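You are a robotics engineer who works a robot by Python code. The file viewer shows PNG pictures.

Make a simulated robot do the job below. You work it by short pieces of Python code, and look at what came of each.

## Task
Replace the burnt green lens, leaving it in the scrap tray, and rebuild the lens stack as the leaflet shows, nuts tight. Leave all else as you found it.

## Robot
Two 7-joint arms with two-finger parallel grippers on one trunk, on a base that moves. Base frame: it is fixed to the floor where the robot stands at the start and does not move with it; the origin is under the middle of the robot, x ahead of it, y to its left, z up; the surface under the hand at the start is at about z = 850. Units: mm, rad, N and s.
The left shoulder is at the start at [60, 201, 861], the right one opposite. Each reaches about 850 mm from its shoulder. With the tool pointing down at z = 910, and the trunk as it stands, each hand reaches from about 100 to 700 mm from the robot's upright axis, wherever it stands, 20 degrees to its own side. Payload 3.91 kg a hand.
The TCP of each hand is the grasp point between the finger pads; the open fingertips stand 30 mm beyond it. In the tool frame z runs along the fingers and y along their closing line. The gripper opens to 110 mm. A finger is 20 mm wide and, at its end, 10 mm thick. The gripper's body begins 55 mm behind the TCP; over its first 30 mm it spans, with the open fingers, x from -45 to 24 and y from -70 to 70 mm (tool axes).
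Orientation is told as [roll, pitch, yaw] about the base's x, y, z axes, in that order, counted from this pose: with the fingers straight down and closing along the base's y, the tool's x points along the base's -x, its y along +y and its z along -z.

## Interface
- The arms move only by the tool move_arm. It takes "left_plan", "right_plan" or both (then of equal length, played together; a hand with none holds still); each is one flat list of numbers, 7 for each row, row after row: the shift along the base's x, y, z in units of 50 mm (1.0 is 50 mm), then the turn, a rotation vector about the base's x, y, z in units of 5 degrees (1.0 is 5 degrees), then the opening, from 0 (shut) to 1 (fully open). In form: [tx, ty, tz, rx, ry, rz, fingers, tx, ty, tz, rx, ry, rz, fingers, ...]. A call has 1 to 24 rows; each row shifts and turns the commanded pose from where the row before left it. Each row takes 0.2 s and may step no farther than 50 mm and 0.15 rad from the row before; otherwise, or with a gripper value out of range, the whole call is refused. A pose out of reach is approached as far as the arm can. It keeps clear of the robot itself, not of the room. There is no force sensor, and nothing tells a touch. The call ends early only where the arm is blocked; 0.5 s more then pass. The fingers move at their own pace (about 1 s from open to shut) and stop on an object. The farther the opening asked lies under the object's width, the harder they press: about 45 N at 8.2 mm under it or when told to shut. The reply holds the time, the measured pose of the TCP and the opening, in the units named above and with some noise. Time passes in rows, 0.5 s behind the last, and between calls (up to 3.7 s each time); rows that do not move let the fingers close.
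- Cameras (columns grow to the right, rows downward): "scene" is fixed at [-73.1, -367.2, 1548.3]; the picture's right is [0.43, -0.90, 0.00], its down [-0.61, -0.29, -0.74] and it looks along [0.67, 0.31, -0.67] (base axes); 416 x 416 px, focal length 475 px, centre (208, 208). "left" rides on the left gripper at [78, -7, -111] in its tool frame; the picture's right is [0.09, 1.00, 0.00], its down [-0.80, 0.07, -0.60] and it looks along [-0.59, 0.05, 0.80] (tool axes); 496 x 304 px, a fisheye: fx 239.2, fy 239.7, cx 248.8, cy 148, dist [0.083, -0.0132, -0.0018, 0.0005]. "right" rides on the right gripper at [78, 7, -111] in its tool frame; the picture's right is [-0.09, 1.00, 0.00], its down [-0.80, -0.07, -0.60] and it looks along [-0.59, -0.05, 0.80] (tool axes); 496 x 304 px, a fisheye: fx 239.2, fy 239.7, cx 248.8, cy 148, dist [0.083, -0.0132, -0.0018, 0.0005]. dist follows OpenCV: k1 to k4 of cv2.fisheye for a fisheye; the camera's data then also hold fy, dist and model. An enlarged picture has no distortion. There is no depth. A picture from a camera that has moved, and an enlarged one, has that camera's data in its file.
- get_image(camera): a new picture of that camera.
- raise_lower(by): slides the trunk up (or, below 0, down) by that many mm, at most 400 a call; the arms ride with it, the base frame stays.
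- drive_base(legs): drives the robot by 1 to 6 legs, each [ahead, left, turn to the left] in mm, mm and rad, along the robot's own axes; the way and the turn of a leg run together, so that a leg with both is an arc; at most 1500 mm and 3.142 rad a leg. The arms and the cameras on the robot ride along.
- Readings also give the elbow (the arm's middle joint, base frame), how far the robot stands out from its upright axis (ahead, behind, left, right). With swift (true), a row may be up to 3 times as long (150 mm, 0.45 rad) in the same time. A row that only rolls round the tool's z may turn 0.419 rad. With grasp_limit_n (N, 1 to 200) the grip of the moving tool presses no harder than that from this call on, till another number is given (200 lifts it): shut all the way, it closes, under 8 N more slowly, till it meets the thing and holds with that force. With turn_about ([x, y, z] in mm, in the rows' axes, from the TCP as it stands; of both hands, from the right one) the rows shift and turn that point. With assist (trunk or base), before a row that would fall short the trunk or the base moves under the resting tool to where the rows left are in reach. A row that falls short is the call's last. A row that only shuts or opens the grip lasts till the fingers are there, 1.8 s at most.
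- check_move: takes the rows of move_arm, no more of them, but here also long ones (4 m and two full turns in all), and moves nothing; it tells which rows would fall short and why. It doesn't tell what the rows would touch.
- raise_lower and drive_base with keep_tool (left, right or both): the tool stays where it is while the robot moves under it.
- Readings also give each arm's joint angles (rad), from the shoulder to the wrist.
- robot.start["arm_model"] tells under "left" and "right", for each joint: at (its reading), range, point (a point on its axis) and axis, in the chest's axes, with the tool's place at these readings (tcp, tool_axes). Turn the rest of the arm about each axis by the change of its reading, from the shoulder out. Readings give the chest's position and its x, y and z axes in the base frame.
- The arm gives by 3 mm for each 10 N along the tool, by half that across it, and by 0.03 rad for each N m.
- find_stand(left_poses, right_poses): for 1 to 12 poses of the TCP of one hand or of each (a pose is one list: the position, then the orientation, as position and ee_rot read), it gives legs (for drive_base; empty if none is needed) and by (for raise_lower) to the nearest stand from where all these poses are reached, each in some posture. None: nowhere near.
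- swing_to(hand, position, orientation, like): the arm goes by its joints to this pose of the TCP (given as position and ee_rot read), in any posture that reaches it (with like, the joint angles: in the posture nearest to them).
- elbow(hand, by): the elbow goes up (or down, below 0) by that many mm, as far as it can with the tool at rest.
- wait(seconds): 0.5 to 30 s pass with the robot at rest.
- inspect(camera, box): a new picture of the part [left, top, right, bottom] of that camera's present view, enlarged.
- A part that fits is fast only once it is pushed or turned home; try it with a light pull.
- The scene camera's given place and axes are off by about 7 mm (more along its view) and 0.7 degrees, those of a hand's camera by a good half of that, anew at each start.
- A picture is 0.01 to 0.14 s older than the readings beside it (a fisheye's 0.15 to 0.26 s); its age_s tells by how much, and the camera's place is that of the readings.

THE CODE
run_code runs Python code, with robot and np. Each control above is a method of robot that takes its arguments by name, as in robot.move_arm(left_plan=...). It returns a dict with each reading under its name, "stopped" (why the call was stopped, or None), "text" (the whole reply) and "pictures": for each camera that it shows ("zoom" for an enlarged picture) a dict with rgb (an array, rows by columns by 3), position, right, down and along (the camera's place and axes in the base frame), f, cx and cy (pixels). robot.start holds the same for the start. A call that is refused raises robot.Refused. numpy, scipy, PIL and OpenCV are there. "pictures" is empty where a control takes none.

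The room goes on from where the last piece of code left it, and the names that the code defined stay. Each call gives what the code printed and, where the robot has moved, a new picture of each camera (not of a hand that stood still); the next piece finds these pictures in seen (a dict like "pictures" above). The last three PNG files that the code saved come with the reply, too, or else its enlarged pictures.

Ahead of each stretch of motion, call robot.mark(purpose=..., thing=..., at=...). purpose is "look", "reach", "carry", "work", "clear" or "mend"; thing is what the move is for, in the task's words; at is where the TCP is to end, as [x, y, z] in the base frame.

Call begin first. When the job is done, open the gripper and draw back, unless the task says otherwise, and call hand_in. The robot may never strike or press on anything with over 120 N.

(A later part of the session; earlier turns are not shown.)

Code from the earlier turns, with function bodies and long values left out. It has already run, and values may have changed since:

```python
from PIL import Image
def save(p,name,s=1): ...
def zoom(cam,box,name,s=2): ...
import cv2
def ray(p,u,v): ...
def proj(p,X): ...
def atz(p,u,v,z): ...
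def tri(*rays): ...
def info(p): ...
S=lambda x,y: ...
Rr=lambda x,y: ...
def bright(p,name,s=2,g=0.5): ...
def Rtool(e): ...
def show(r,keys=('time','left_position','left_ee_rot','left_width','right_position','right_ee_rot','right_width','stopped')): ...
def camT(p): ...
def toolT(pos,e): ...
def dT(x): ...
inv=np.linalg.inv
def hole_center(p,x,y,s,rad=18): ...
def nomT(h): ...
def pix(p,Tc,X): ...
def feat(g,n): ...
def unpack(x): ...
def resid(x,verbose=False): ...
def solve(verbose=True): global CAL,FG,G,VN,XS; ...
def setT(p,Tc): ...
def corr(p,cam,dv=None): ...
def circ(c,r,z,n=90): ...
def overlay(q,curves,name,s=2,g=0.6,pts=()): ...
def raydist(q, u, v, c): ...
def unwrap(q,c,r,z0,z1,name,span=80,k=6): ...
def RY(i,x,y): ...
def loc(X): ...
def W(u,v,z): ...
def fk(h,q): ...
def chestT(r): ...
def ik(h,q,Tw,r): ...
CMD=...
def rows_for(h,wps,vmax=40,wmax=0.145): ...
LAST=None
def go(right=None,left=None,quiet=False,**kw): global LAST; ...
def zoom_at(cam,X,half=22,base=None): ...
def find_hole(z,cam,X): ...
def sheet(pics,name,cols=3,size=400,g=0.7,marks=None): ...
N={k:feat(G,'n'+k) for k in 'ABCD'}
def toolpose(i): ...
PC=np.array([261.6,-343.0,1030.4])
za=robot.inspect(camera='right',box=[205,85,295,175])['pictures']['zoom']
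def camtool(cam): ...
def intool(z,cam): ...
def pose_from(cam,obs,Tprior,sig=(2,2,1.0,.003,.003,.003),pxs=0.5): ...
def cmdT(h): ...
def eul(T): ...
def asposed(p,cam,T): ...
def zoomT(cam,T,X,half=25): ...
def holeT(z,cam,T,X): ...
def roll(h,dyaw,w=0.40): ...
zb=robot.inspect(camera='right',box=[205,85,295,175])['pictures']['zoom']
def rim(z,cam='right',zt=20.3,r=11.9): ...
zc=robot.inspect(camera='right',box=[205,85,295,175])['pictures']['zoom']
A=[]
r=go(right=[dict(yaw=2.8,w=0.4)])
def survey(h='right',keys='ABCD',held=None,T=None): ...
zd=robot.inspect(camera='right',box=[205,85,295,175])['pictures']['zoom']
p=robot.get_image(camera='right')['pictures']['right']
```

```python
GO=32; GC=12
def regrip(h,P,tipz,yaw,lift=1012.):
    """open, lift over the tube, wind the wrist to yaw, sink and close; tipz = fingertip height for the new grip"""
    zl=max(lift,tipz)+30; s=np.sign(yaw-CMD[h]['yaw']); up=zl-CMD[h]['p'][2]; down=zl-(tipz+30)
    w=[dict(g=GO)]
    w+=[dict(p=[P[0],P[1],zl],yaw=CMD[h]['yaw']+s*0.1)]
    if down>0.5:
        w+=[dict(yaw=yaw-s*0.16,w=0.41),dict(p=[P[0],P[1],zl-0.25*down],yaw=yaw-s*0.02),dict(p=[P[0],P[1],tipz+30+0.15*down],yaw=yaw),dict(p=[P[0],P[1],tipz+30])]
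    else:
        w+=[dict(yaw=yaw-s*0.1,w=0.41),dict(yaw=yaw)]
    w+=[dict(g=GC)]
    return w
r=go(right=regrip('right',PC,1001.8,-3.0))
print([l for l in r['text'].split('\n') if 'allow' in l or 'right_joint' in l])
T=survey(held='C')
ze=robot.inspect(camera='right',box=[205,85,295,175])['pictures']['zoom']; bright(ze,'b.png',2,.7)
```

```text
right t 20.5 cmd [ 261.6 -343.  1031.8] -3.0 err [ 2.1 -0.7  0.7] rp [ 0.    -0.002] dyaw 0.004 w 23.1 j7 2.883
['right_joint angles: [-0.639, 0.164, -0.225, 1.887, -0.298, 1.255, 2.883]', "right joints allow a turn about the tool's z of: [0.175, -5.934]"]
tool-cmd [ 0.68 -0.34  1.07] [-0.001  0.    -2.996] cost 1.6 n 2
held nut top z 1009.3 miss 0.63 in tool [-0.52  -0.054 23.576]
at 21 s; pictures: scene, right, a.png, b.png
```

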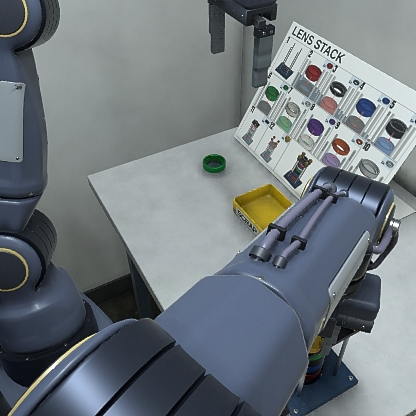

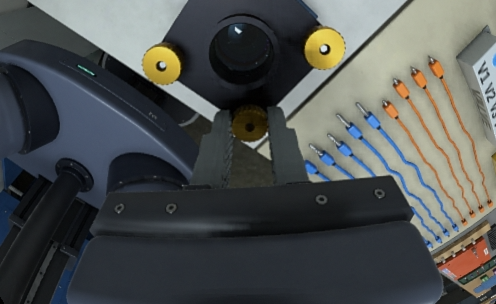

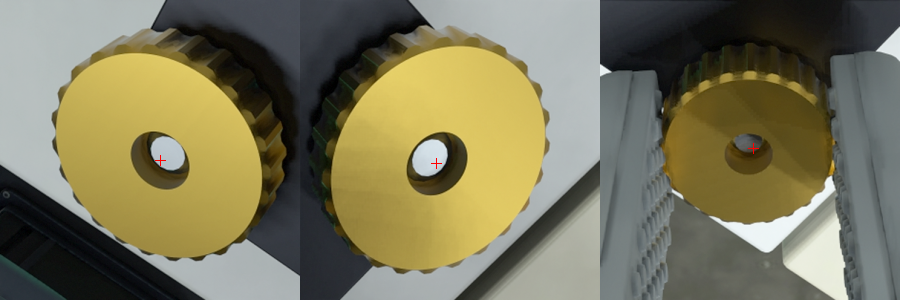

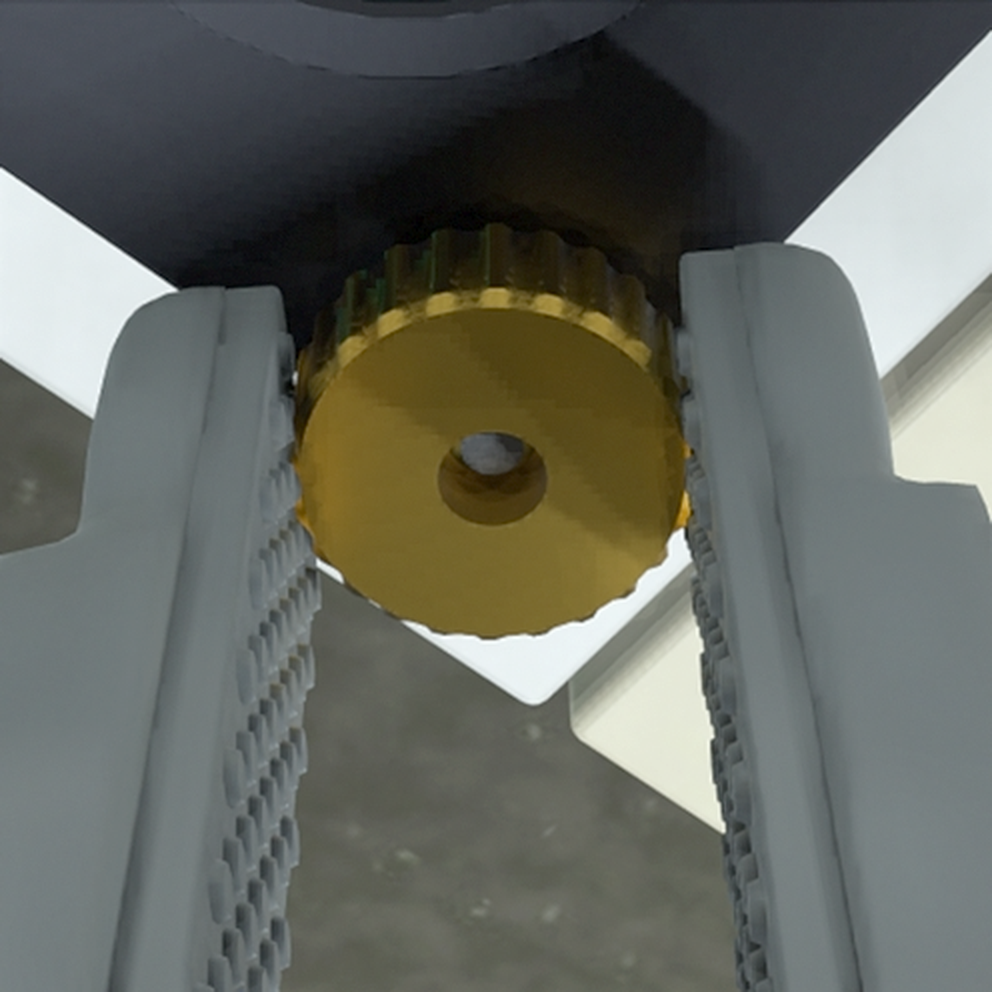

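```python
from scipy.ndimage import gaussian_filter, map_coordinates
from scipy.optimize import minimize
def grads(z,sig=1.2):
    a=np.log(np.asarray(z['rgb']).astype(float)+12)
    return [np.stack([gaussian_filter(a[...,c],sig,order=o) for c in range(3)],0) for o in ((0,1),(1,0))]
def cpts(q,X,r,t):
    P=proj(q,np.stack([X[0]+r*np.cos(t),X[1]+r*np.sin(t),np.full_like(t,X[2])],1))
    P2=proj(q,np.stack([X[0]+r*np.cos(t+.001),X[1]+r*np.sin(t+.001),np.full_like(t,X[2])],1))
    tn=P2-P; n=np.stack([tn[:,1],-tn[:,0]],1); return P,n/np.linalg.norm(n,axis=1)[:,None]
def escore(g,P,n,cap=0.03):
    co=[P[:,1]-.5,P[:,0]-.5]
    d=np.stack([map_coordinates(g[0][c],co,order=1)*n[:,0]+map_coordinates(g[1][c],co,order=1)*n[:,1] for c in range(3)])
    m=np.linalg.norm(d,axis=0); return np.mean(np.log1p(m/cap))
def fitcirc(z,q,X,circles,rng=4,step=.25,npt=72):
    """slides the circles (r,dz[,t0,t1]) in the level plane; returns the pixel of the centre and the score"""
    X=np.array(X,float); ppm=z['f']/((X-q['position'])@q['along'])
    def tt(c): return np.linspace(*(c[2:4] if len(c)>2 else (0,2*np.pi)),npt,endpoint=False)
    def sc(d,g): 
        L=[cpts(q,X+[d[0],d[1],c[1]],c[0],tt(c)) for c in circles]
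        return escore(g,np.vstack([l[0] for l in L]),np.vstack([l[1] for l in L]))
    g=grads(z,max(1.2,0.12*ppm)); L=[cpts(q,X+[0,0,c[1]],c[0],tt(c)) for c in circles]; P=np.vstack([l[0] for l in L]); n=np.vstack([l[1] for l in L]); c0=proj(q,X)[0]
    ds=[(a,b) for a in np.arange(-rng,rng+.01,step) for b in np.arange(-rng,rng+.01,step)]
    offs=proj(q,X+np.c_[np.array(ds),np.zeros(len(ds))])-c0
    s=[escore(g,P+o,n) for o in offs]; d=np.array(ds[int(np.argmax(s))])
    g=grads(z,1.2); res=minimize(lambda d:-sc(d,g),d,method='Nelder-Mead',options=dict(initial_simplex=[d,d+[.1,0],d+[0,.1]],xatol=.005,fatol=1e-4))
    return proj(q,X+[res.x[0],res.x[1],0])[0],-res.fun
T0=cmdT('right'); z=zoomT('right',T0,N['D']); q=asposed(z,'right',T); uv=holeT(z,'right',T0,N['D']); Xc=atz(q,*uv,G[4]); g=grads(z)
rs=np.arange(1,13.5,.05); s=np.array([escore(g,*cpts(q,Xc,r_,np.linspace(0,6.283,120))) for r_ in rs])
print([(round(rs[i],2),round(s[i],2)) for i in range(1,len(rs)-1) if s[i]>s[i-1] and s[i]>s[i+1] and s[i]>.5])
```

```text
[(np.float64(1.55), np.float64(0.88)), (np.float64(1.85), np.float64(0.93)), (np.float64(2.3), np.float64(0.99)), (np.float64(2.95), np.float64(1.3)), (np.float64(3.35), np.float64(3.13)), (np.float64(11.9), np.float64(2.57)), (np.float64(12.45), np.float64(1.05))]
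at 21 s; pictures: 069_zoom.png
```

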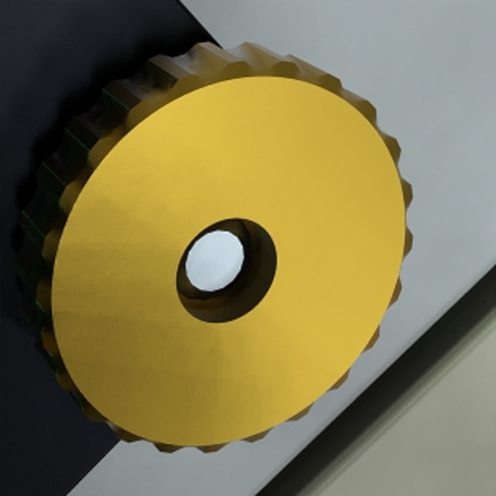

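```python
NUTC=[(3.35,0),(11.9,0)]
def nutT(z,cam,T,X,rng=4): return fitcirc(z,asposed(z,cam,T),X,NUTC,rng=rng)[0]
def rodT(z,cam,T,X,rng=4): return fitcirc(z,asposed(z,cam,T),X,[(RODR,0)],rng=rng,step=.15)[0]
RODR=1.85
STATE={k:1010.1 for k in 'ABCD'}   # nut top height; None = off
ZROD=1007.1
def mark_pt(k): return np.array([*N[k][:2],STATE[k] if STATE[k] else ZROD])
def survey(h='right',keys='ABCD',held=None,T=None,name='a.png',verbose=True,skip=''):
    T=cmdT(h) if T is None else T; obs=[]; hz=None
    base=asposed(robot.start['pictures'][h],h,T)
    for k in keys:
        if k in skip: continue
        X=mark_pt(k)
        if k!=held:   # hidden behind a finger?
            u,v=proj(base,X)[0]; hw=CMD[h]['g']/2 if CMD[h]['g']>GC else 12
            hid=False
            for sgn in (-1,1):
                F=np.array([[x,sgn*y,zz,1] for x in(-11,11) for y,zz in ((hw-1,31),(hw+11,31),(hw+17,5),(hw-1,-50),(hw+20,-50))])@T.T
                hull=cv2.convexHull(proj(base,F[:,:3]).astype('f4'))
                if cv2.pointPolygonTest(hull,(float(u),float(v)),True)>-5: hid=True
            if hid: continue
        z=zoomT(h,T,X,half=25 if STATE[k] else 14)
        if z is None: continue
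        ob=(z,X,(nutT if STATE[k] else rodT)(z,h,T,X))
        if k==held: hz=ob
        else: obs.append(ob)
    al=obs+([hz] if hz else [])
    if name and al: sheet([o[0] for o in al],name,cols=len(al),marks=[[o[2]] for o in al],size=300)
    T,c=pose_from(h,obs,T); msg=f"tool-cmd {(T[:3,3]-CMD[h]['p']).round(2)} {eul(T)} cost {c:.1f} n {len(obs)}"; zz=None
    if hz:
        d,zz=raydist(asposed(hz[0],h,T),*hz[2],N[held]); msg+=f" | nut top {zz:.2f} miss {d:.2f} in tool {(inv(T)@np.array([*N[held][:2],zz,1]))[:3].round(2)}"
    if verbose: print(msg)
    return T,zz
T,zz=survey(held='C')
```

```text
tool-cmd [ 0.74 -0.34  1.01] [-0.001  0.    -2.996] cost 1.5 n 2 | nut top 1010.84 miss 0.01 in tool [-0.57 -0.07 21.98]
at 21 s; pictures: a.png
```

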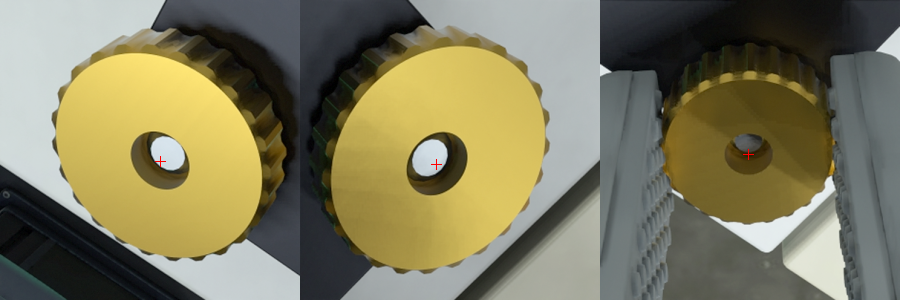

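```python
STATE['C']=1010.9
YR={'A':(-3.0,2.85),'C':(-3.0,2.85),'B':(-2.2,2.51),'D':(-2.2,2.51)}
TURN={'A':0,'B':0,'D':0,'C':5.6}
PITCH=1.0
def tipfor(zt): return zt-9.7 if zt<1018 else max(1011.5,zt-9.7)
def stroke_off(k,P,y1,y0,name='a.png'):
    d=y1-CMD['right']['yaw']; zt=STATE[k]+PITCH*d/(2*np.pi)
    go(right=[dict(yaw=y1,w=0.41)],quiet=True); TURN[k]+=d; STATE[k]=zt
    r=go(right=regrip('right',P,tipfor(zt),y0),quiet=True)
    print(k,'t',r['time'],'turns',round(TURN[k]/2/np.pi,2),'w',r['right_width'],'j7',r['right_joint angles'][6],end=' ')
    T,zz=survey(held=k,name=name)
    if abs(zz-zt)<1.5: STATE[k]=zz
    else: raise RuntimeError('nut height unexpected')
    return T
for i in range(3): stroke_off('C',PC,2.85,-3.0)
```

```text
C t 29.4 turns 1.82 w 23.8 j7 2.899 tool-cmd [ 0.55 -0.37  1.84] [-0.     0.001 -3.   ] cost 1.9 n 2 | nut top 1011.91 miss 0.00 in tool [-0.39 -0.09 22.06]
C t 38.3 turns 2.75 w 23.6 j7 2.899 tool-cmd [ 0.45 -0.42 -0.53] [ 0. -0. -3.] cost 0.2 n 2 | nut top 1012.78 miss 0.03 in tool [-0.27 -0.12 19.84]
C t 47.1 turns 3.68 w 23.0 j7 2.911 tool-cmd [-0.13  0.43  0.29] [-0.001  0.    -2.998] cost 0.4 n 2 | nut top 1013.78 miss 0.02 in tool [ 0.18  0.81 20.52]
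at 47 s; pictures: scene, a.png
```

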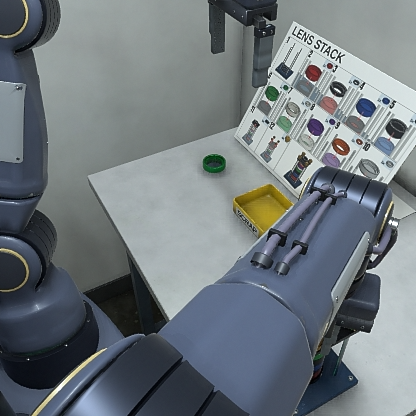

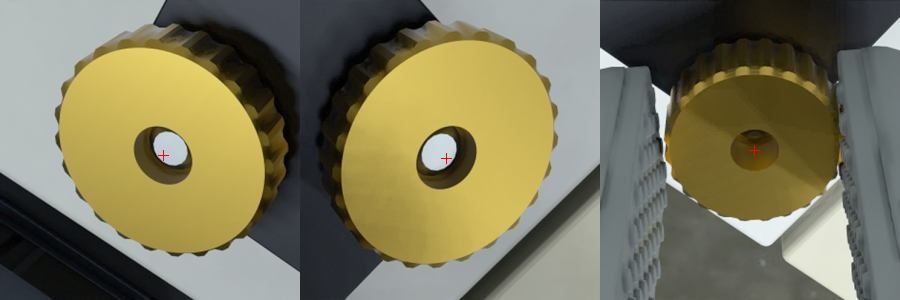

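```python
for i in range(5):
    z0=STATE['C']; stroke_off('C',PC,2.85,-3.0)
    if STATE['C']-z0<0.5: break
```

```text
C t 55.6 turns 4.62 w 23.5 j7 2.911 tool-cmd [-0.21 -0.03  1.75] [-0.001  0.001 -2.997] cost 2.5 n 2 | nut top 1014.01 miss 0.51 in tool [ 0.31  0.38 22.75]
at 56 s; pictures: scene, a.png
```

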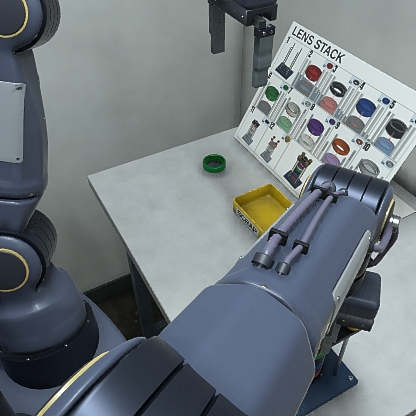

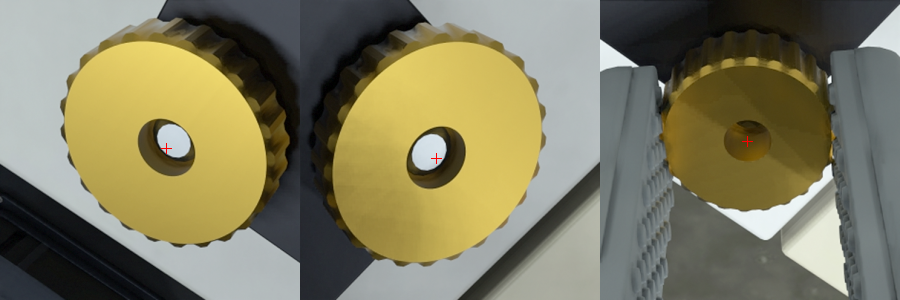

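```python
zg=robot.inspect(camera='right',box=[205,85,295,175])['pictures']['zoom']
robot.mark(purpose='carry',thing='near right nut',at=[float(x) for x in W(-70,135,886)])
r=go(right=[dict(dz=4,n=2)])
STATE['C']=1018
T,zz=survey(held='C')
zh=robot.inspect(camera='right',box=[205,85,295,175])['pictures']['zoom']
sheet([zg,zh],'b.png',2,496)
```

```text
right t 56.3 cmd [ 261.6 -343.  1039. ] -3.0 err [-0.3 -0.9  1.1] rp [ 0.004 -0.001] dyaw 0.003 w 23.5 j7 2.911
tool-cmd [-0.26 -0.02 -0.68] [-0.001 -0.    -2.997] cost 0.9 n 2 | nut top 1015.68 miss 0.49 in tool [ 0.39  0.39 22.65]
at 56 s; pictures: scene, right, a.png, b.png
```

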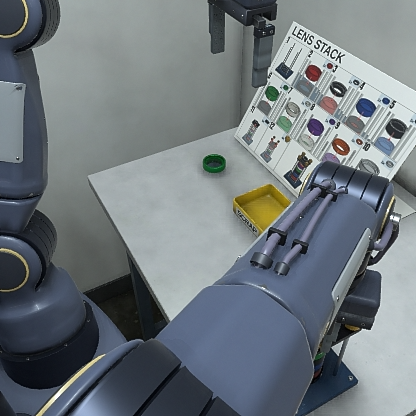

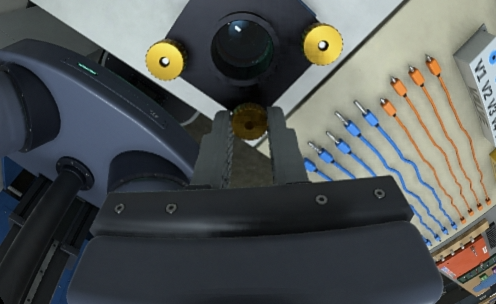

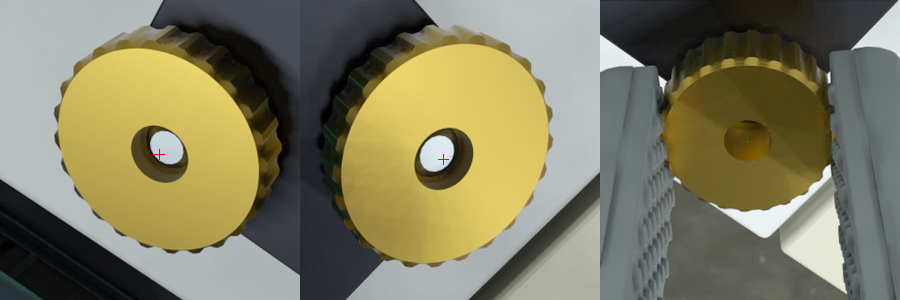

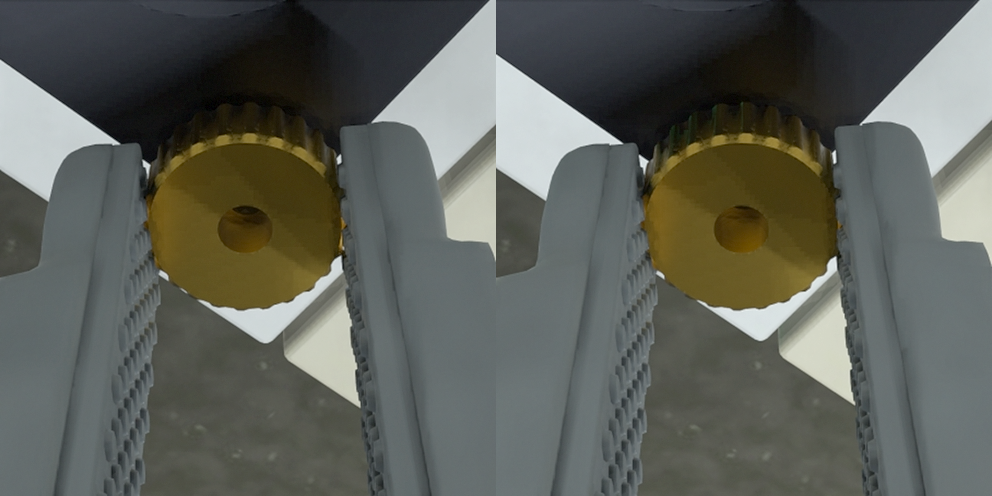

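```python
STATE['C']=None
C0=G[:2].copy(); PSI=G[2]; ux=np.array([np.cos(PSI),np.sin(PSI),0]); vx=np.array([-np.sin(PSI),np.cos(PSI),0])
SPOT={'C':(-50,135),'B':(0,135),'D':(50,135),'A':(100,135)}
zpl=850+22.7+16
su,sv=SPOT['C']
r=go(right=[dict(dz=12,v=8),dict(dz=16,v=20),dict(p=W(su+4,40,1070),yaw=-2.65),dict(p=W(su,sv-20,1055),yaw=-2.38),dict(p=W(su,sv,1020),yaw=-2.24),dict(p=W(su,sv,925),yaw=-2.2),dict(p=W(su,sv,zpl+12),v=15),dict(p=W(su,sv,zpl+6),n=2)])
z=robot.inspect(camera='right',box=[205,70,295,160])['pictures']['zoom']; bright(z,'a.png',2,.7)
```

```text
right t 60.1 cmd [ 348.5 -197.4  894.7] -2.2 err [2.3 1.3 0.4] rp [-0.004 -0.001] dyaw 0.004 w 23.5 j7 2.587
at 60 s; pictures: scene, right, a.png
```

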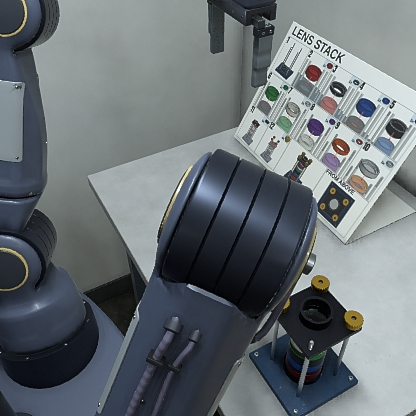

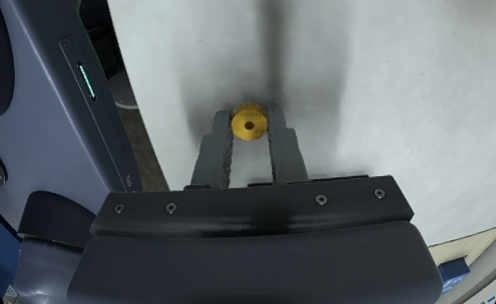

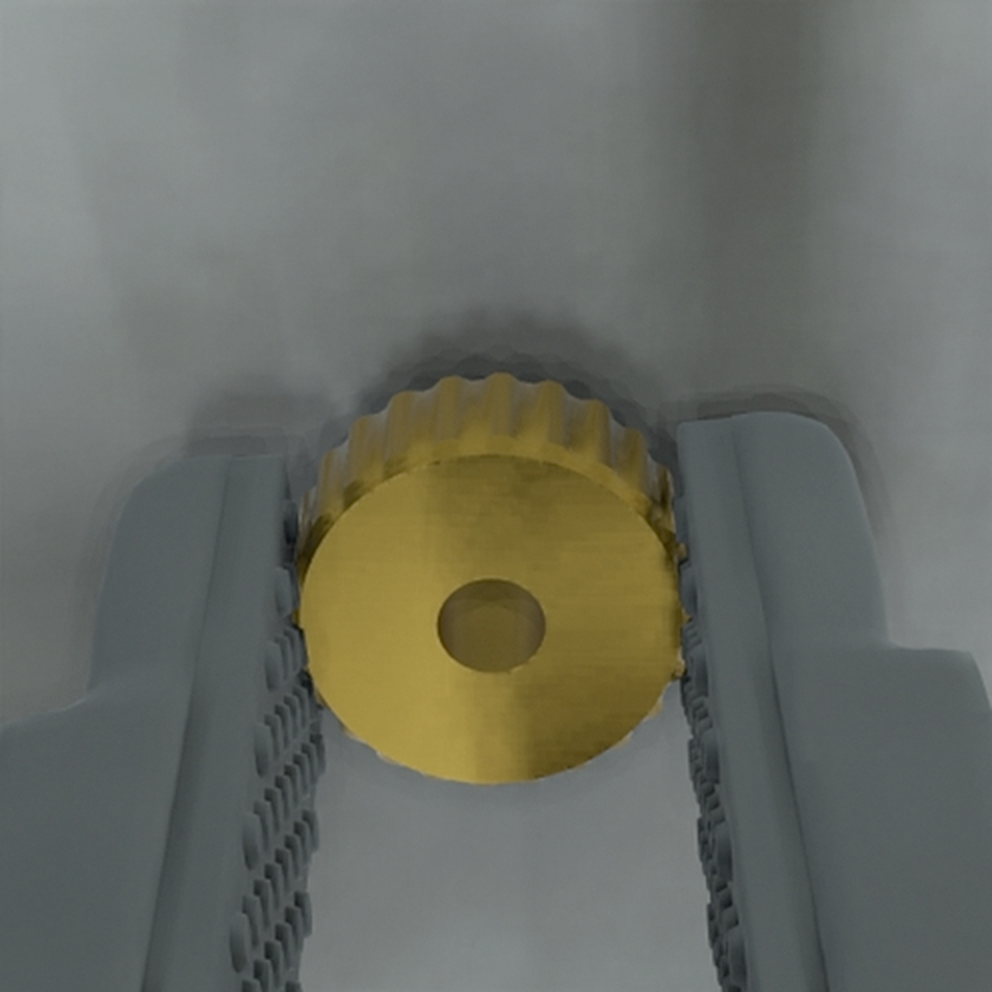

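```python
TABLE={}
def note_spot(k):
    T=cmdT('right'); X=np.array([*CMD['right']['p'][:2],866.]); z=zoomT('right',T,X); uv=nutT(z,'right',T,X)
    q=asposed(z,'right',T); P=atz(q,*uv,866); TABLE[k]=dict(P=P,cmd=dict(CMD['right']),z=z,uv=uv); print('on table',k,(P-X).round(2)); return z,uv
r=go(right=[dict(p=W(su,sv,zpl-1.5),n=3),dict(g=34)])
z,uv=note_spot('C'); sheet([z],'b.png',1,496,marks=[[uv]])
def to_nut(k,yaw,hover=16):
    p=CMD['right']['p']; l=loc(p); n=loc(N[k]); y0=CMD['right']['yaw']; zt=STATE[k]
    f=lambda a:y0+(yaw-y0)*a
    return [dict(dz=20,v=20),dict(p=W(l[0],l[1],1020),yaw=f(.35)),dict(p=W(l[0]+.15*(n[0]-l[0]),l[1]-20,1058),yaw=f(.5)),
            dict(p=W(n[0]+.15*(l[0]-n[0]),n[1]+.15*(l[1]-n[1]),1066),yaw=f(.9)),dict(p=W(n[0],n[1],zt+30+hover+2),yaw=yaw,g=GO),dict(p=W(n[0],n[1],zt+30+hover-4),n=2)]
robot.mark(purpose='reach',thing='far left nut',at=[float(x) for x in N['A']+[0,0,20.3]])
r=go(right=to_nut('A',-2.6))
T,zz=survey(keys='ABD')
print('nut in tool',(inv(T)@np.append(N['A'],1))[:3])
```

```text
right t 62.2 cmd [ 348.5 -197.4  887.2] -2.2 err [ 0.5 -0.2  1.4] rp [-0.004 -0.001] dyaw 0.004 w 34.4 j7 2.588
on table C [0.94 1.21 0.  ]
right t 65.0 cmd [ 356.8 -328.6 1052.1] -2.6 err [ 1.9 -0.6  1.9] rp [-0.001 -0.002] dyaw 0.003 w 32.2 j7 2.546
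tool-cmd [-0.04  0.07  1.1 ] [-0.002 -0.001 -2.598] cost 1.4 n 2
nut in tool [ 0.032  0.157 43.088]
at 65 s; pictures: scene, right, b.png, a.png
```

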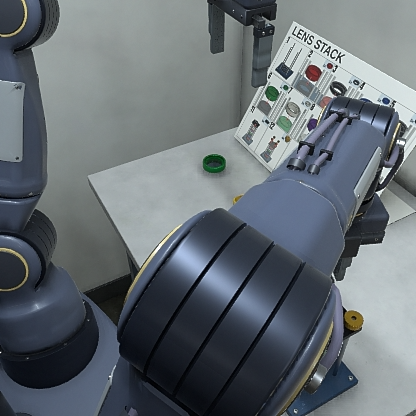

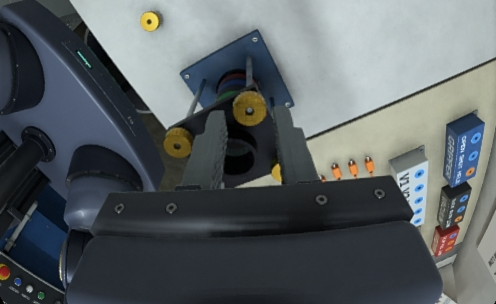

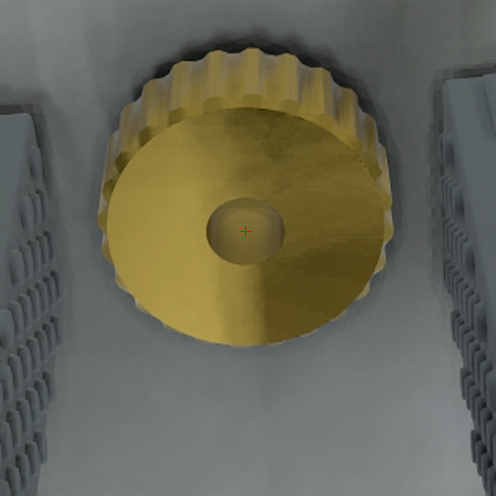

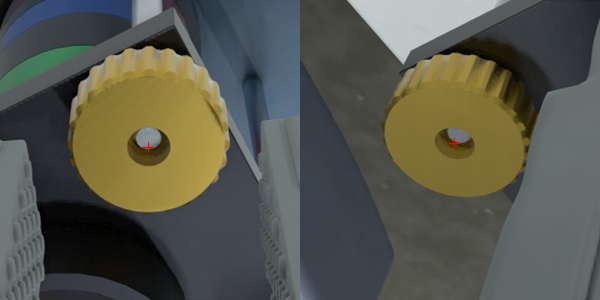

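```python
def grip_nut(k):
    P=np.array([*N[k][:2],STATE[k]+20.0])
    r=go(right=[dict(p=P+[0,0,3],v=12),dict(p=P),dict(g=GC)],quiet=True); print('w',r['right_width'],end=' '); survey(held=k); return P
def last_stroke(k,y1):
    d=y1-CMD['right']['yaw']; TURN[k]+=d
    r=go(right=[dict(yaw=y1-0.1,w=0.41),dict(yaw=y1,dz=1.5),dict(dz=3.5),dict(n=2)]); print('turns',TURN[k]/2/np.pi)
    STATE[k]=1018; return survey(held=k)
PA=grip_nut('A')
robot.mark(purpose='work',thing='far left nut (unscrew)',at=[float(x) for x in PA+[0,0,4]])
for i in range(4): stroke_off('A',PA,2.75,-2.6)
T,zz=last_stroke('A',2.75)
```

```text
w 23.8 tool-cmd [-1.73 -0.1   0.42] [-0.  -0.  -2.6] cost 0.5 n 1 | nut top 1010.86 miss 0.74 in tool [ 1.54  0.81 19.65]
A t 74.7 turns 0.85 w 23.1 j7 2.555 tool-cmd [-1.79 -0.14  0.43] [-0.  -0.  -2.6] cost 0.5 n 1 | nut top 1012.34 miss 0.62 in tool [ 1.61  0.81 19.34]
A t 82.9 turns 1.7 w 23.7 j7 2.562 tool-cmd [ 0.36  0.34 -0.08] [ 0.   0.  -2.6] cost 0.0 n 1 | nut top 1012.54 miss 0.16 in tool [-0.49  0.1  20.87]
A t 91.2 turns 2.55 w 22.9 j7 2.564 tool-cmd [ 0.13  0.28 -0.03] [ 0.   0.  -2.6] cost 0.0 n 1 | nut top 1014.00 miss 0.14 in tool [-0.26  0.17 19.65]
A t 99.7 turns 3.41 w 23.8 j7 2.564 tool-cmd [-0.51 -0.21  0.12] [-0.  -0.  -2.6] cost 0.0 n 1 | nut top 1015.08 miss 0.07 in tool [ 0.55  0.09 20.19]
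right t 103.2 cmd [ 356.8 -328.6 1040.2] 2.75 err [ 1.   0.4 -0.4] rp [-0.002  0.007] dyaw 0.013 w 23.8 j7 -2.431
turns 4.2573947277082
tool-cmd [ 1.53 -0.7  -0.29] [-0.    0.    2.75] cost 0.4 n 1 | nut top 1016.10 miss 0.08 in tool [-1.69 -0.06 23.76]
at 103 s; pictures: scene, right, a.png
```

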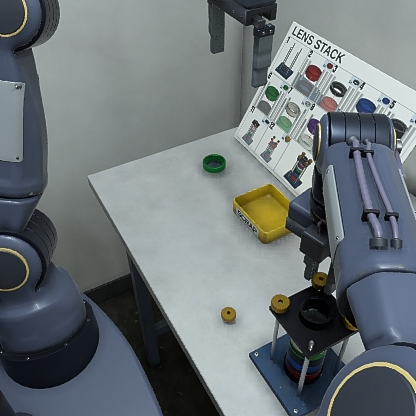

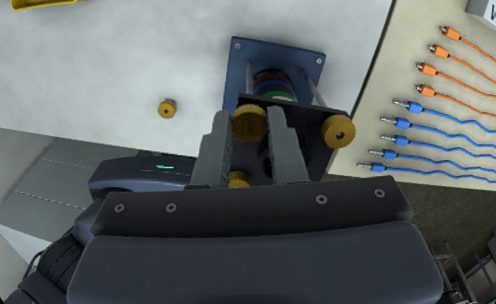

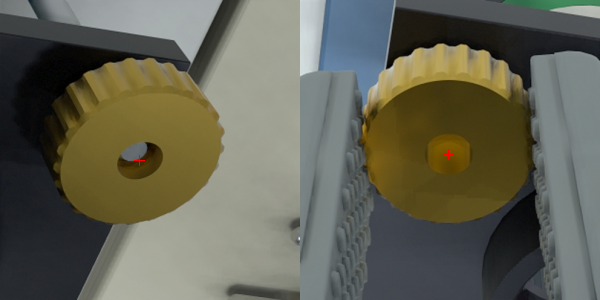

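```python
z=robot.inspect(camera='scene',box=[290,252,350,312])['pictures']['zoom']; q=corr(z,'scene')
uv,s=fitcirc(z,q,np.array([*N['A'][:2],1018]),NUTC,rng=5); print(raydist(q,*uv,N['A']),s)
sheet([z],'a.png',1,900,marks=[[uv]])
zh=robot.inspect(camera='right',box=[205,85,295,175])['pictures']['zoom']; bright(zh,'b.png',2,.7)
```

```text
(np.float64(0.6158650229285362), np.float64(1017.2877134050703)) 2.4883822257605335
at 103 s; pictures: a.png, b.png
```

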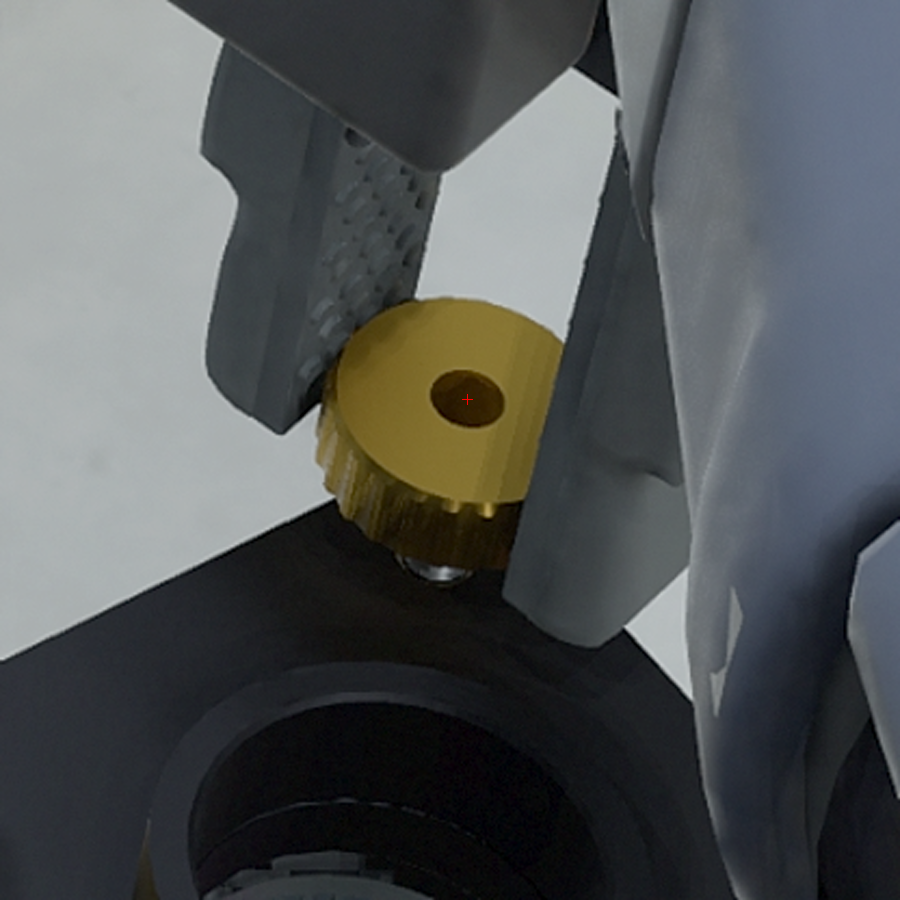

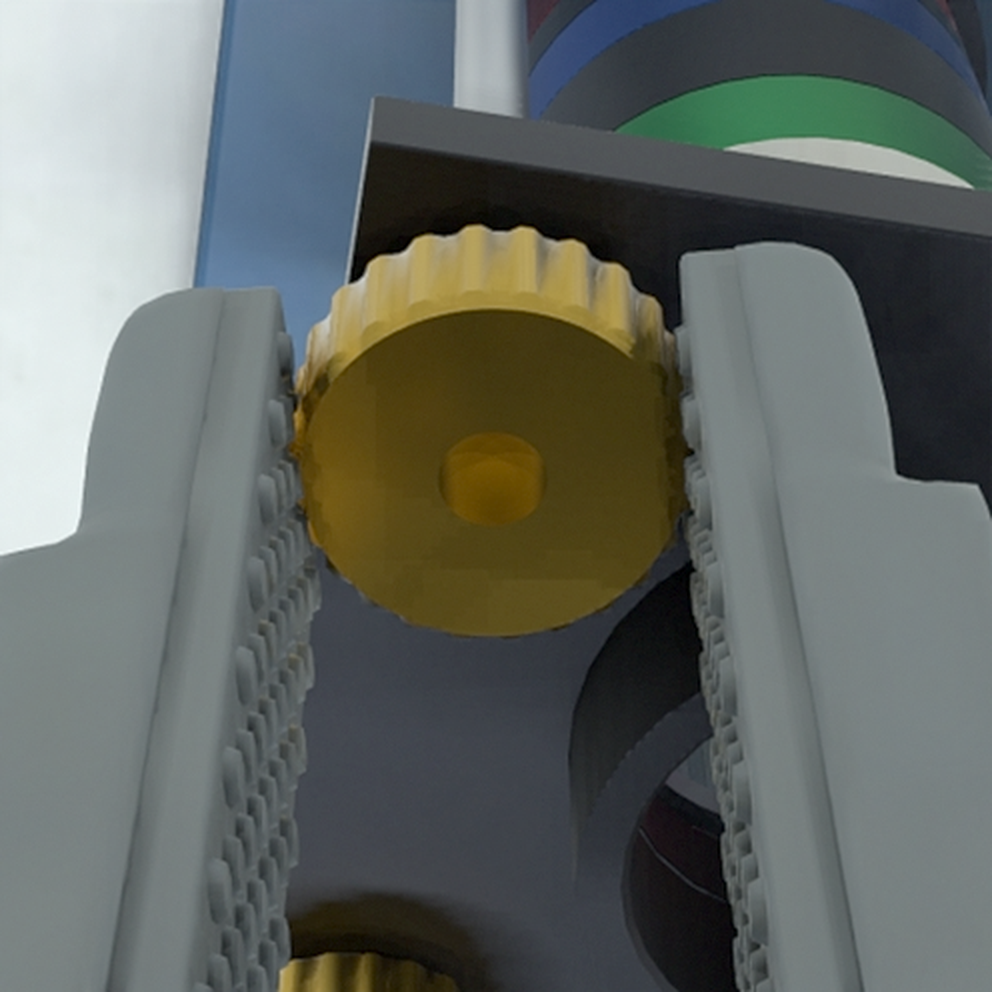

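```python
def put_nut(k,yaw,ztool):
    su,sv=SPOT[k]; n=loc(N[k]); y0=CMD['right']['yaw']; f=lambda a:y0+(yaw-y0)*a; zpl=850+ztool+16
    robot.mark(purpose='carry',thing=NAME[k],at=[float(x) for x in W(su,sv,zpl)])
    z0=CMD['right']['p'][2]; STATE[k]=None
    w=[dict(dz=10,v=10,yaw=f(.05)),dict(p=W(n[0],n[1],1066),yaw=f(.15))]
    if n[1]<0: w+=[dict(p=W(n[0]+.4*(su-n[0]),40,1070),yaw=f(.35))]
    w+=[dict(p=W(n[0]+.8*(su-n[0]),sv-25,1058),yaw=f(.5)),dict(p=W(su,sv,1020),yaw=f(.65)),dict(p=W(su,sv,925),yaw=f(.95)),dict(p=W(su,sv,zpl+8),yaw=yaw,v=15),dict(p=W(su,sv,zpl-1.5),n=3),dict(g=34)]
    go(right=w)
    z,uv=note_spot(k); sheet([z],'b.png',1,496,marks=[[uv]])
NAME={'A':'far left nut','B':'near left nut','C':'near right nut','D':'far right nut'}
def to_nut(k,yaw,hover=16):
    robot.mark(purpose='reach',thing=NAME[k],at=[float(x) for x in N[k]+[0,0,20.]])
    p=CMD['right']['p']; l=loc(p); n=loc(N[k]); y0=CMD['right']['yaw']; zt=STATE[k]; s=np.sign(yaw-y0); D=abs(yaw-y0)
    a=lambda x:y0+s*min(x,D)
    w=[dict(dz=20,v=20),dict(p=W(l[0],l[1],1020),yaw=a(.42)),dict(p=W(l[0]+.15*(n[0]-l[0]),l[1]-20,1058),yaw=a(.7)),
       dict(p=W(n[0]+.15*(l[0]-n[0]),n[1]+.15*(l[1]-n[1]),1066),yaw=a(1.26)),dict(p=W(n[0],n[1],zt+30+hover+2),yaw=a(1.54),g=GO)]
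    if D>1.7: w+=[dict(yaw=yaw-s*.12,w=.41)]
    return w+[dict(p=W(n[0],n[1],zt+30+hover-2),yaw=yaw),dict(dz=-2,n=2)]
put_nut('A',0.94,22.4)
r=go(right=to_nut('B',-2.08))
T,zz=survey()
print('nut in tool',(inv(T)@np.append(N['B'],1))[:3])
```

```text
right t 107.7 cmd [ 469.6 -285.9  886.9] 0.94 err [ 1.4 -1.   1. ] rp [0.001 0.006] dyaw 0.007 w 33.8 j7 -0.606
on table A [-0.84  0.1   0.  ]
right t 111.8 cmd [ 301.9 -288.4 1052.1] -2.08 err [ 0.5 -0.8  1.9] rp [-0.003 -0.002] dyaw 0.007 w 31.9 j7 2.175
tool-cmd [0.01 2.27 2.04] [-0.003 -0.002 -2.074] cost 6.9 n 3
nut in tool [-1.913  1.198 44.027]
at 112 s; pictures: scene, right, b.png, a.png
```

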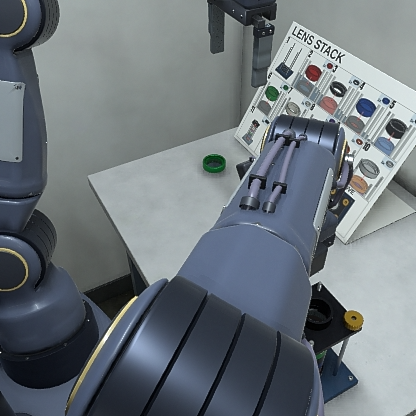

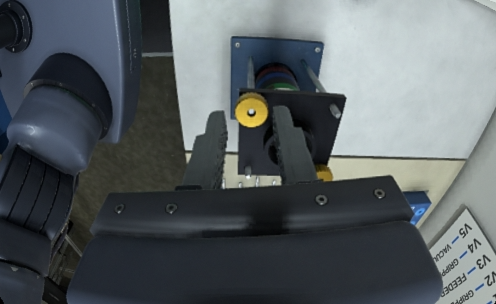

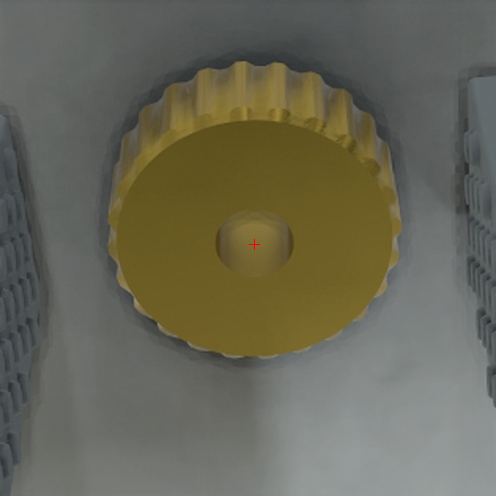

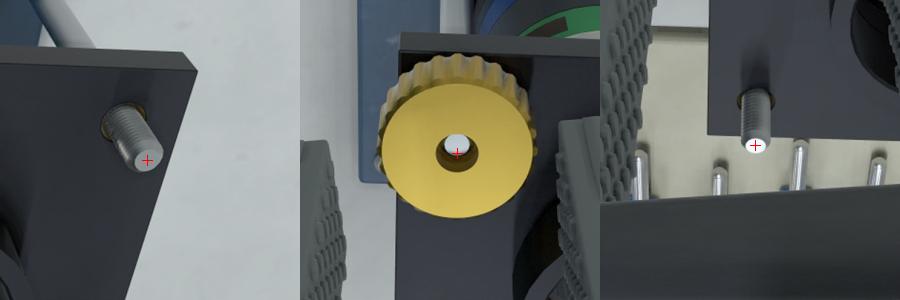

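```python
SV=[]
_pf=pose_from
def pose_from(cam,obs,Tprior,**kw):
    SV.append((cam,Tprior.copy(),[(np.array(X),np.array([(uv[0]-p['cx'])/p['f'],(uv[1]-p['cy'])/p['f']])) for p,X,uv in obs],camT(obs[0][0]) if obs else None))
    return _pf(cam,obs,Tprior,**kw)
T,zz=survey(verbose=False,name=None)
def grip_nut(k,off=(0,0)):
    P=np.array([N[k][0]+off[0],N[k][1]+off[1],STATE[k]+19.6])
    r=go(right=[dict(p=P+[0,0,3],v=12),dict(p=P),dict(g=GC)],quiet=True); print('w',r['right_width'],end=' '); survey(held=k); return P
PB=grip_nut('B',(0,-1.2))
robot.mark(purpose='work',thing='near left nut (unscrew)',at=[float(x) for x in PB+[0,0,4]])
PB[1]+=1.0
for i in range(5): stroke_off('B',PB,2.38,-2.08)
T,zz=last_stroke('B',2.38)
```

```text
w 23.1 tool-cmd [ 0.96  1.9  -0.37] [-0.    0.   -2.08] cost 0.7 n 1 | nut top 1008.66 miss 0.36 in tool [-1.09 -0.5  20.67]
B t 120.5 turns 0.71 w 23.0 j7 2.183 tool-cmd [ 1.17  1.3  -0.25] [-0.    0.   -2.08] cost 0.4 n 1 | nut top 1009.12 miss 0.33 in tool [-1.53 -0.48 21.75]
Traceback (most recent call last):
  File "code35", line 14, in <module>
    for i in range(5): stroke_off('B',PB,2.38,-2.08)
                       ~~~~~~~~~~^^^^^^^^^^^^^^^^^^^
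  File "code27", line 14, in stroke_off
    else: raise RuntimeError('nut height unexpected')
          ^^^^^^^^^^^^^^^^^^^^^^^^^^^^^^^^^^^^^^^^^^^
RuntimeError: nut height unexpected
at 121 s; pictures: scene, right, a.png
```

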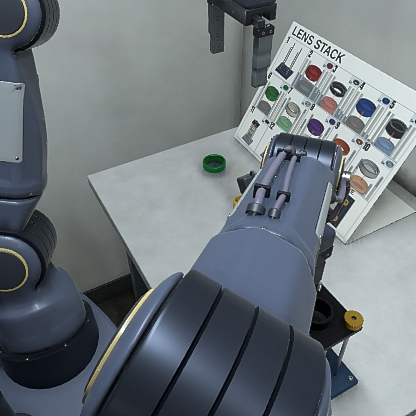

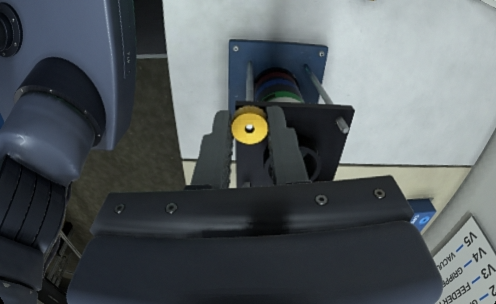

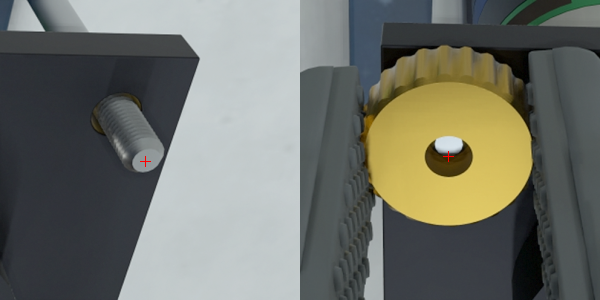

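```python
def stroke_off(k,P,y1,y0,name='a.png'):
    d=y1-CMD['right']['yaw']; zt=STATE[k]+PITCH*d/(2*np.pi)
    go(right=[dict(yaw=y1,w=0.41)],quiet=True); TURN[k]+=d; STATE[k]=zt
    r=go(right=regrip('right',P,tipfor(zt)-0.5,y0),quiet=True)
    print(k,'t',r['time'],'turns',round(TURN[k]/2/np.pi,2),'w',r['right_width'],'expect',round(zt,1),end=' ')
    T,zz=survey(held=k,name=name)
    if abs(zz-zt)>3 or not 21<r['right_width']<25: raise RuntimeError('nut unexpected')
    return T
print(STATE,TURN)
PB[:2]+=[-0.5,-0.6]
for i in range(4): stroke_off('B',PB,2.38,-2.08)
T,zz=last_stroke('B',2.38)
z=robot.inspect(camera='scene',box=[250,270,310,330])['pictures']['zoom']; sheet([z],'b.png',1,800)
```

```text
{'A': None, 'B': np.float64(1010.8098310461899), 'C': None, 'D': 1010.1} {'A': np.float64(26.75), 'B': np.float64(4.460000000000001), 'D': 0, 'C': np.float64(29.000000000000004)}
B t 127.9 turns 1.42 w 22.8 expect 1011.5 tool-cmd [ 1.4   1.66 -0.32] [-0.    0.   -2.08] cost 0.7 n 1 | nut top 1009.64 miss 0.21 in tool [-1.19 -0.36 21.36]
B t 135.2 turns 2.13 w 23.0 expect 1012.2 tool-cmd [ 0.9   0.46 -0.08] [-0.    0.   -2.08] cost 0.1 n 1 | nut top 1010.84 miss 0.42 in tool [ 0.1  -0.52 21.11]
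B t 142.9 turns 2.84 w 23.0 expect 1012.9 tool-cmd [ 1.41  0.77 -0.13] [-0.    0.   -2.08] cost 0.3 n 1 | nut top 1012.25 miss 0.72 in tool [-0.42 -0.81 20.36]
B t 150.3 turns 3.55 w 22.8 expect 1013.6 tool-cmd [ 1.36  0.69 -0.12] [-0.    0.   -2.08] cost 0.3 n 1 | nut top 1012.77 miss 0.76 in tool [-0.33 -0.8  20.56]
right t 153.4 cmd [ 301.4 -289.2 1038.4] 2.38 err [ 2.8 -1.2 -4.2] rp [ 0.    -0.001] dyaw 0.012 w 22.7 j7 -2.053
turns 4.258986277139119
tool-cmd [ 1.47 -0.21 -2.55] [-0.003  0.001  2.389] cost 9.4 n 2 | nut top 1014.11 miss 0.07 in tool [-1.42 -0.01 21.79]
at 153 s; pictures: scene, right, a.png, b.png
```

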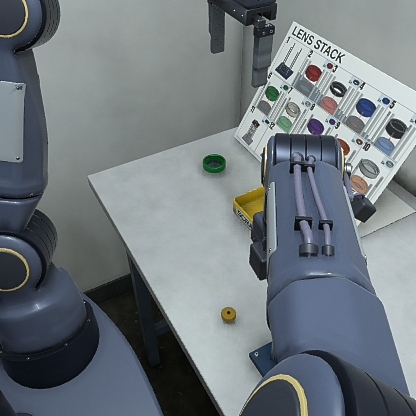

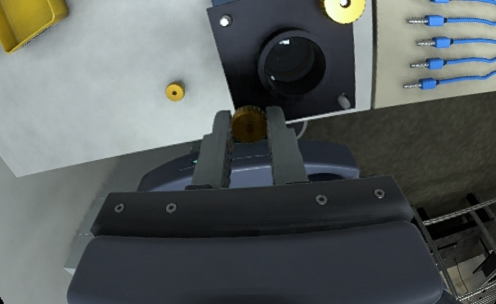

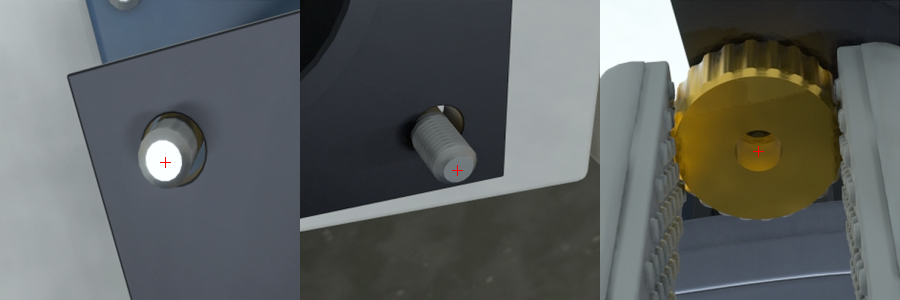

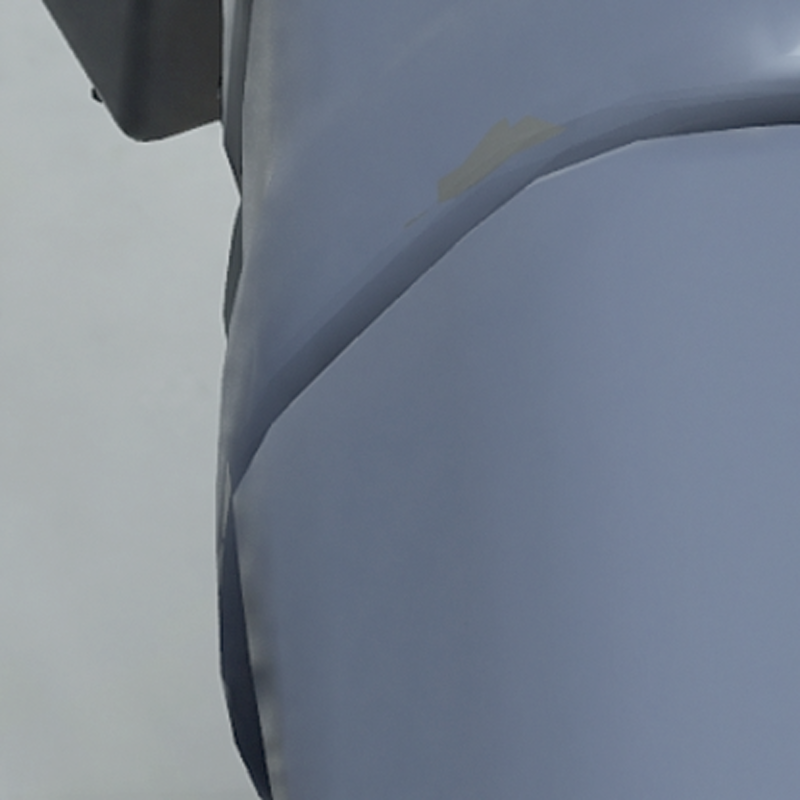

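```python
print([l for l in LAST['text'].split('\n') if 'allow' in l or 'right_joint' in l])
r=go(right=[dict(yaw=3.1,w=0.25),dict(yaw=3.15),dict(n=1)]); TURN['B']+=0.77
T,zz=survey(held='B')
print([l for l in LAST['text'].split('\n') if 'allow' in l or 'right_joint' in l])
```

```text
['right_joint angles: [0.112, 0.391, 0.902, 1.819, -0.56, 1.382, -2.053]', "right joints allow a turn about the tool's z of: [5.236, -1.396]"]
right t 154.5 cmd [ 301.4 -289.2 1038.4] 3.15 err [ 1.6  0.7 -0. ] rp [0.004 0.005] dyaw 0.007 w 22.7 j7 -2.744
tool-cmd [0.24 0.66 1.27] [0.003 0.005 3.111] cost 103.1 n 3 | nut top 1020.35 miss 0.21 in tool [ 0.15 -0.2  19.37]
['right_joint angles: [0.229, 0.457, 1.087, 1.815, -0.637, 1.438, -2.744]', "right joints allow a turn about the tool's z of: [6.109, -0.698]"]
at 155 s; pictures: scene, right, a.png
```

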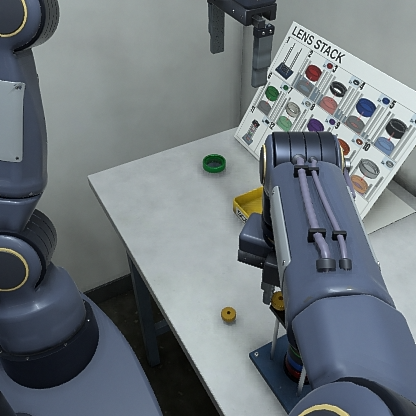

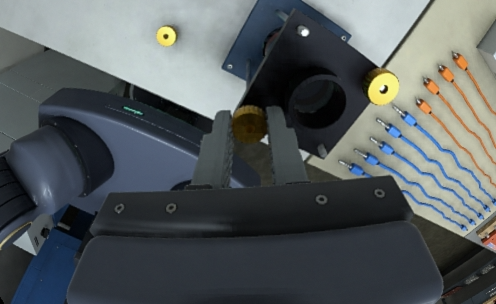

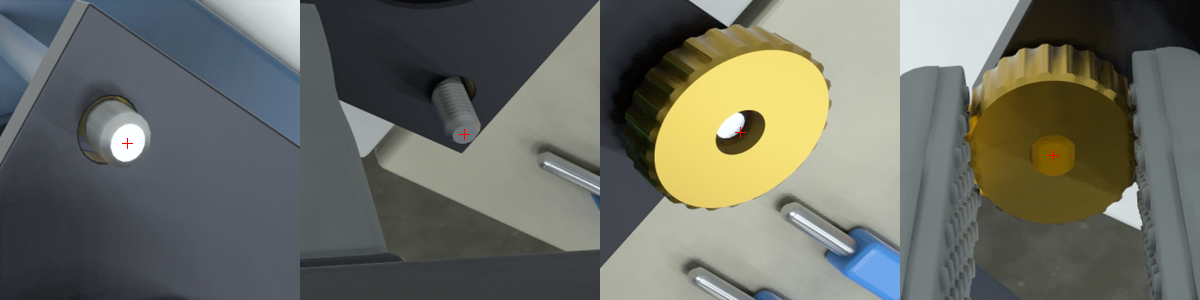

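```python
SV.pop()
SPOT['B']=(0,152); SPOT['D']=(50,152)
put_nut('B',2.51,19.7)
r=go(right=to_nut('D',-2.2))
T,zz=survey()
print('nut in tool',(inv(T)@np.append(N['D'],1))[:3])
```

```text
right t 158.4 cmd [ 398.9 -213.2  884.2] 2.51 err [ 0.5  1.5 -0.3] rp [0.001 0.003] dyaw 0.009 w 33.9 j7 -1.827
on table B [ 0.91 -0.74  0.  ]
right t 163.4 cmd [ 316.7 -383.4 1052.1] -2.2 err [1.1 0.2 1.6] rp [0.    0.004] dyaw 0.01 w 32.1 j7 2.03
tool-cmd [0.52 1.89 1.82] [-0.002  0.002 -2.191] cost 8.0 n 4
nut in tool [-1.933  0.77  43.803]
at 163 s; pictures: scene, right, b.png, a.png
```

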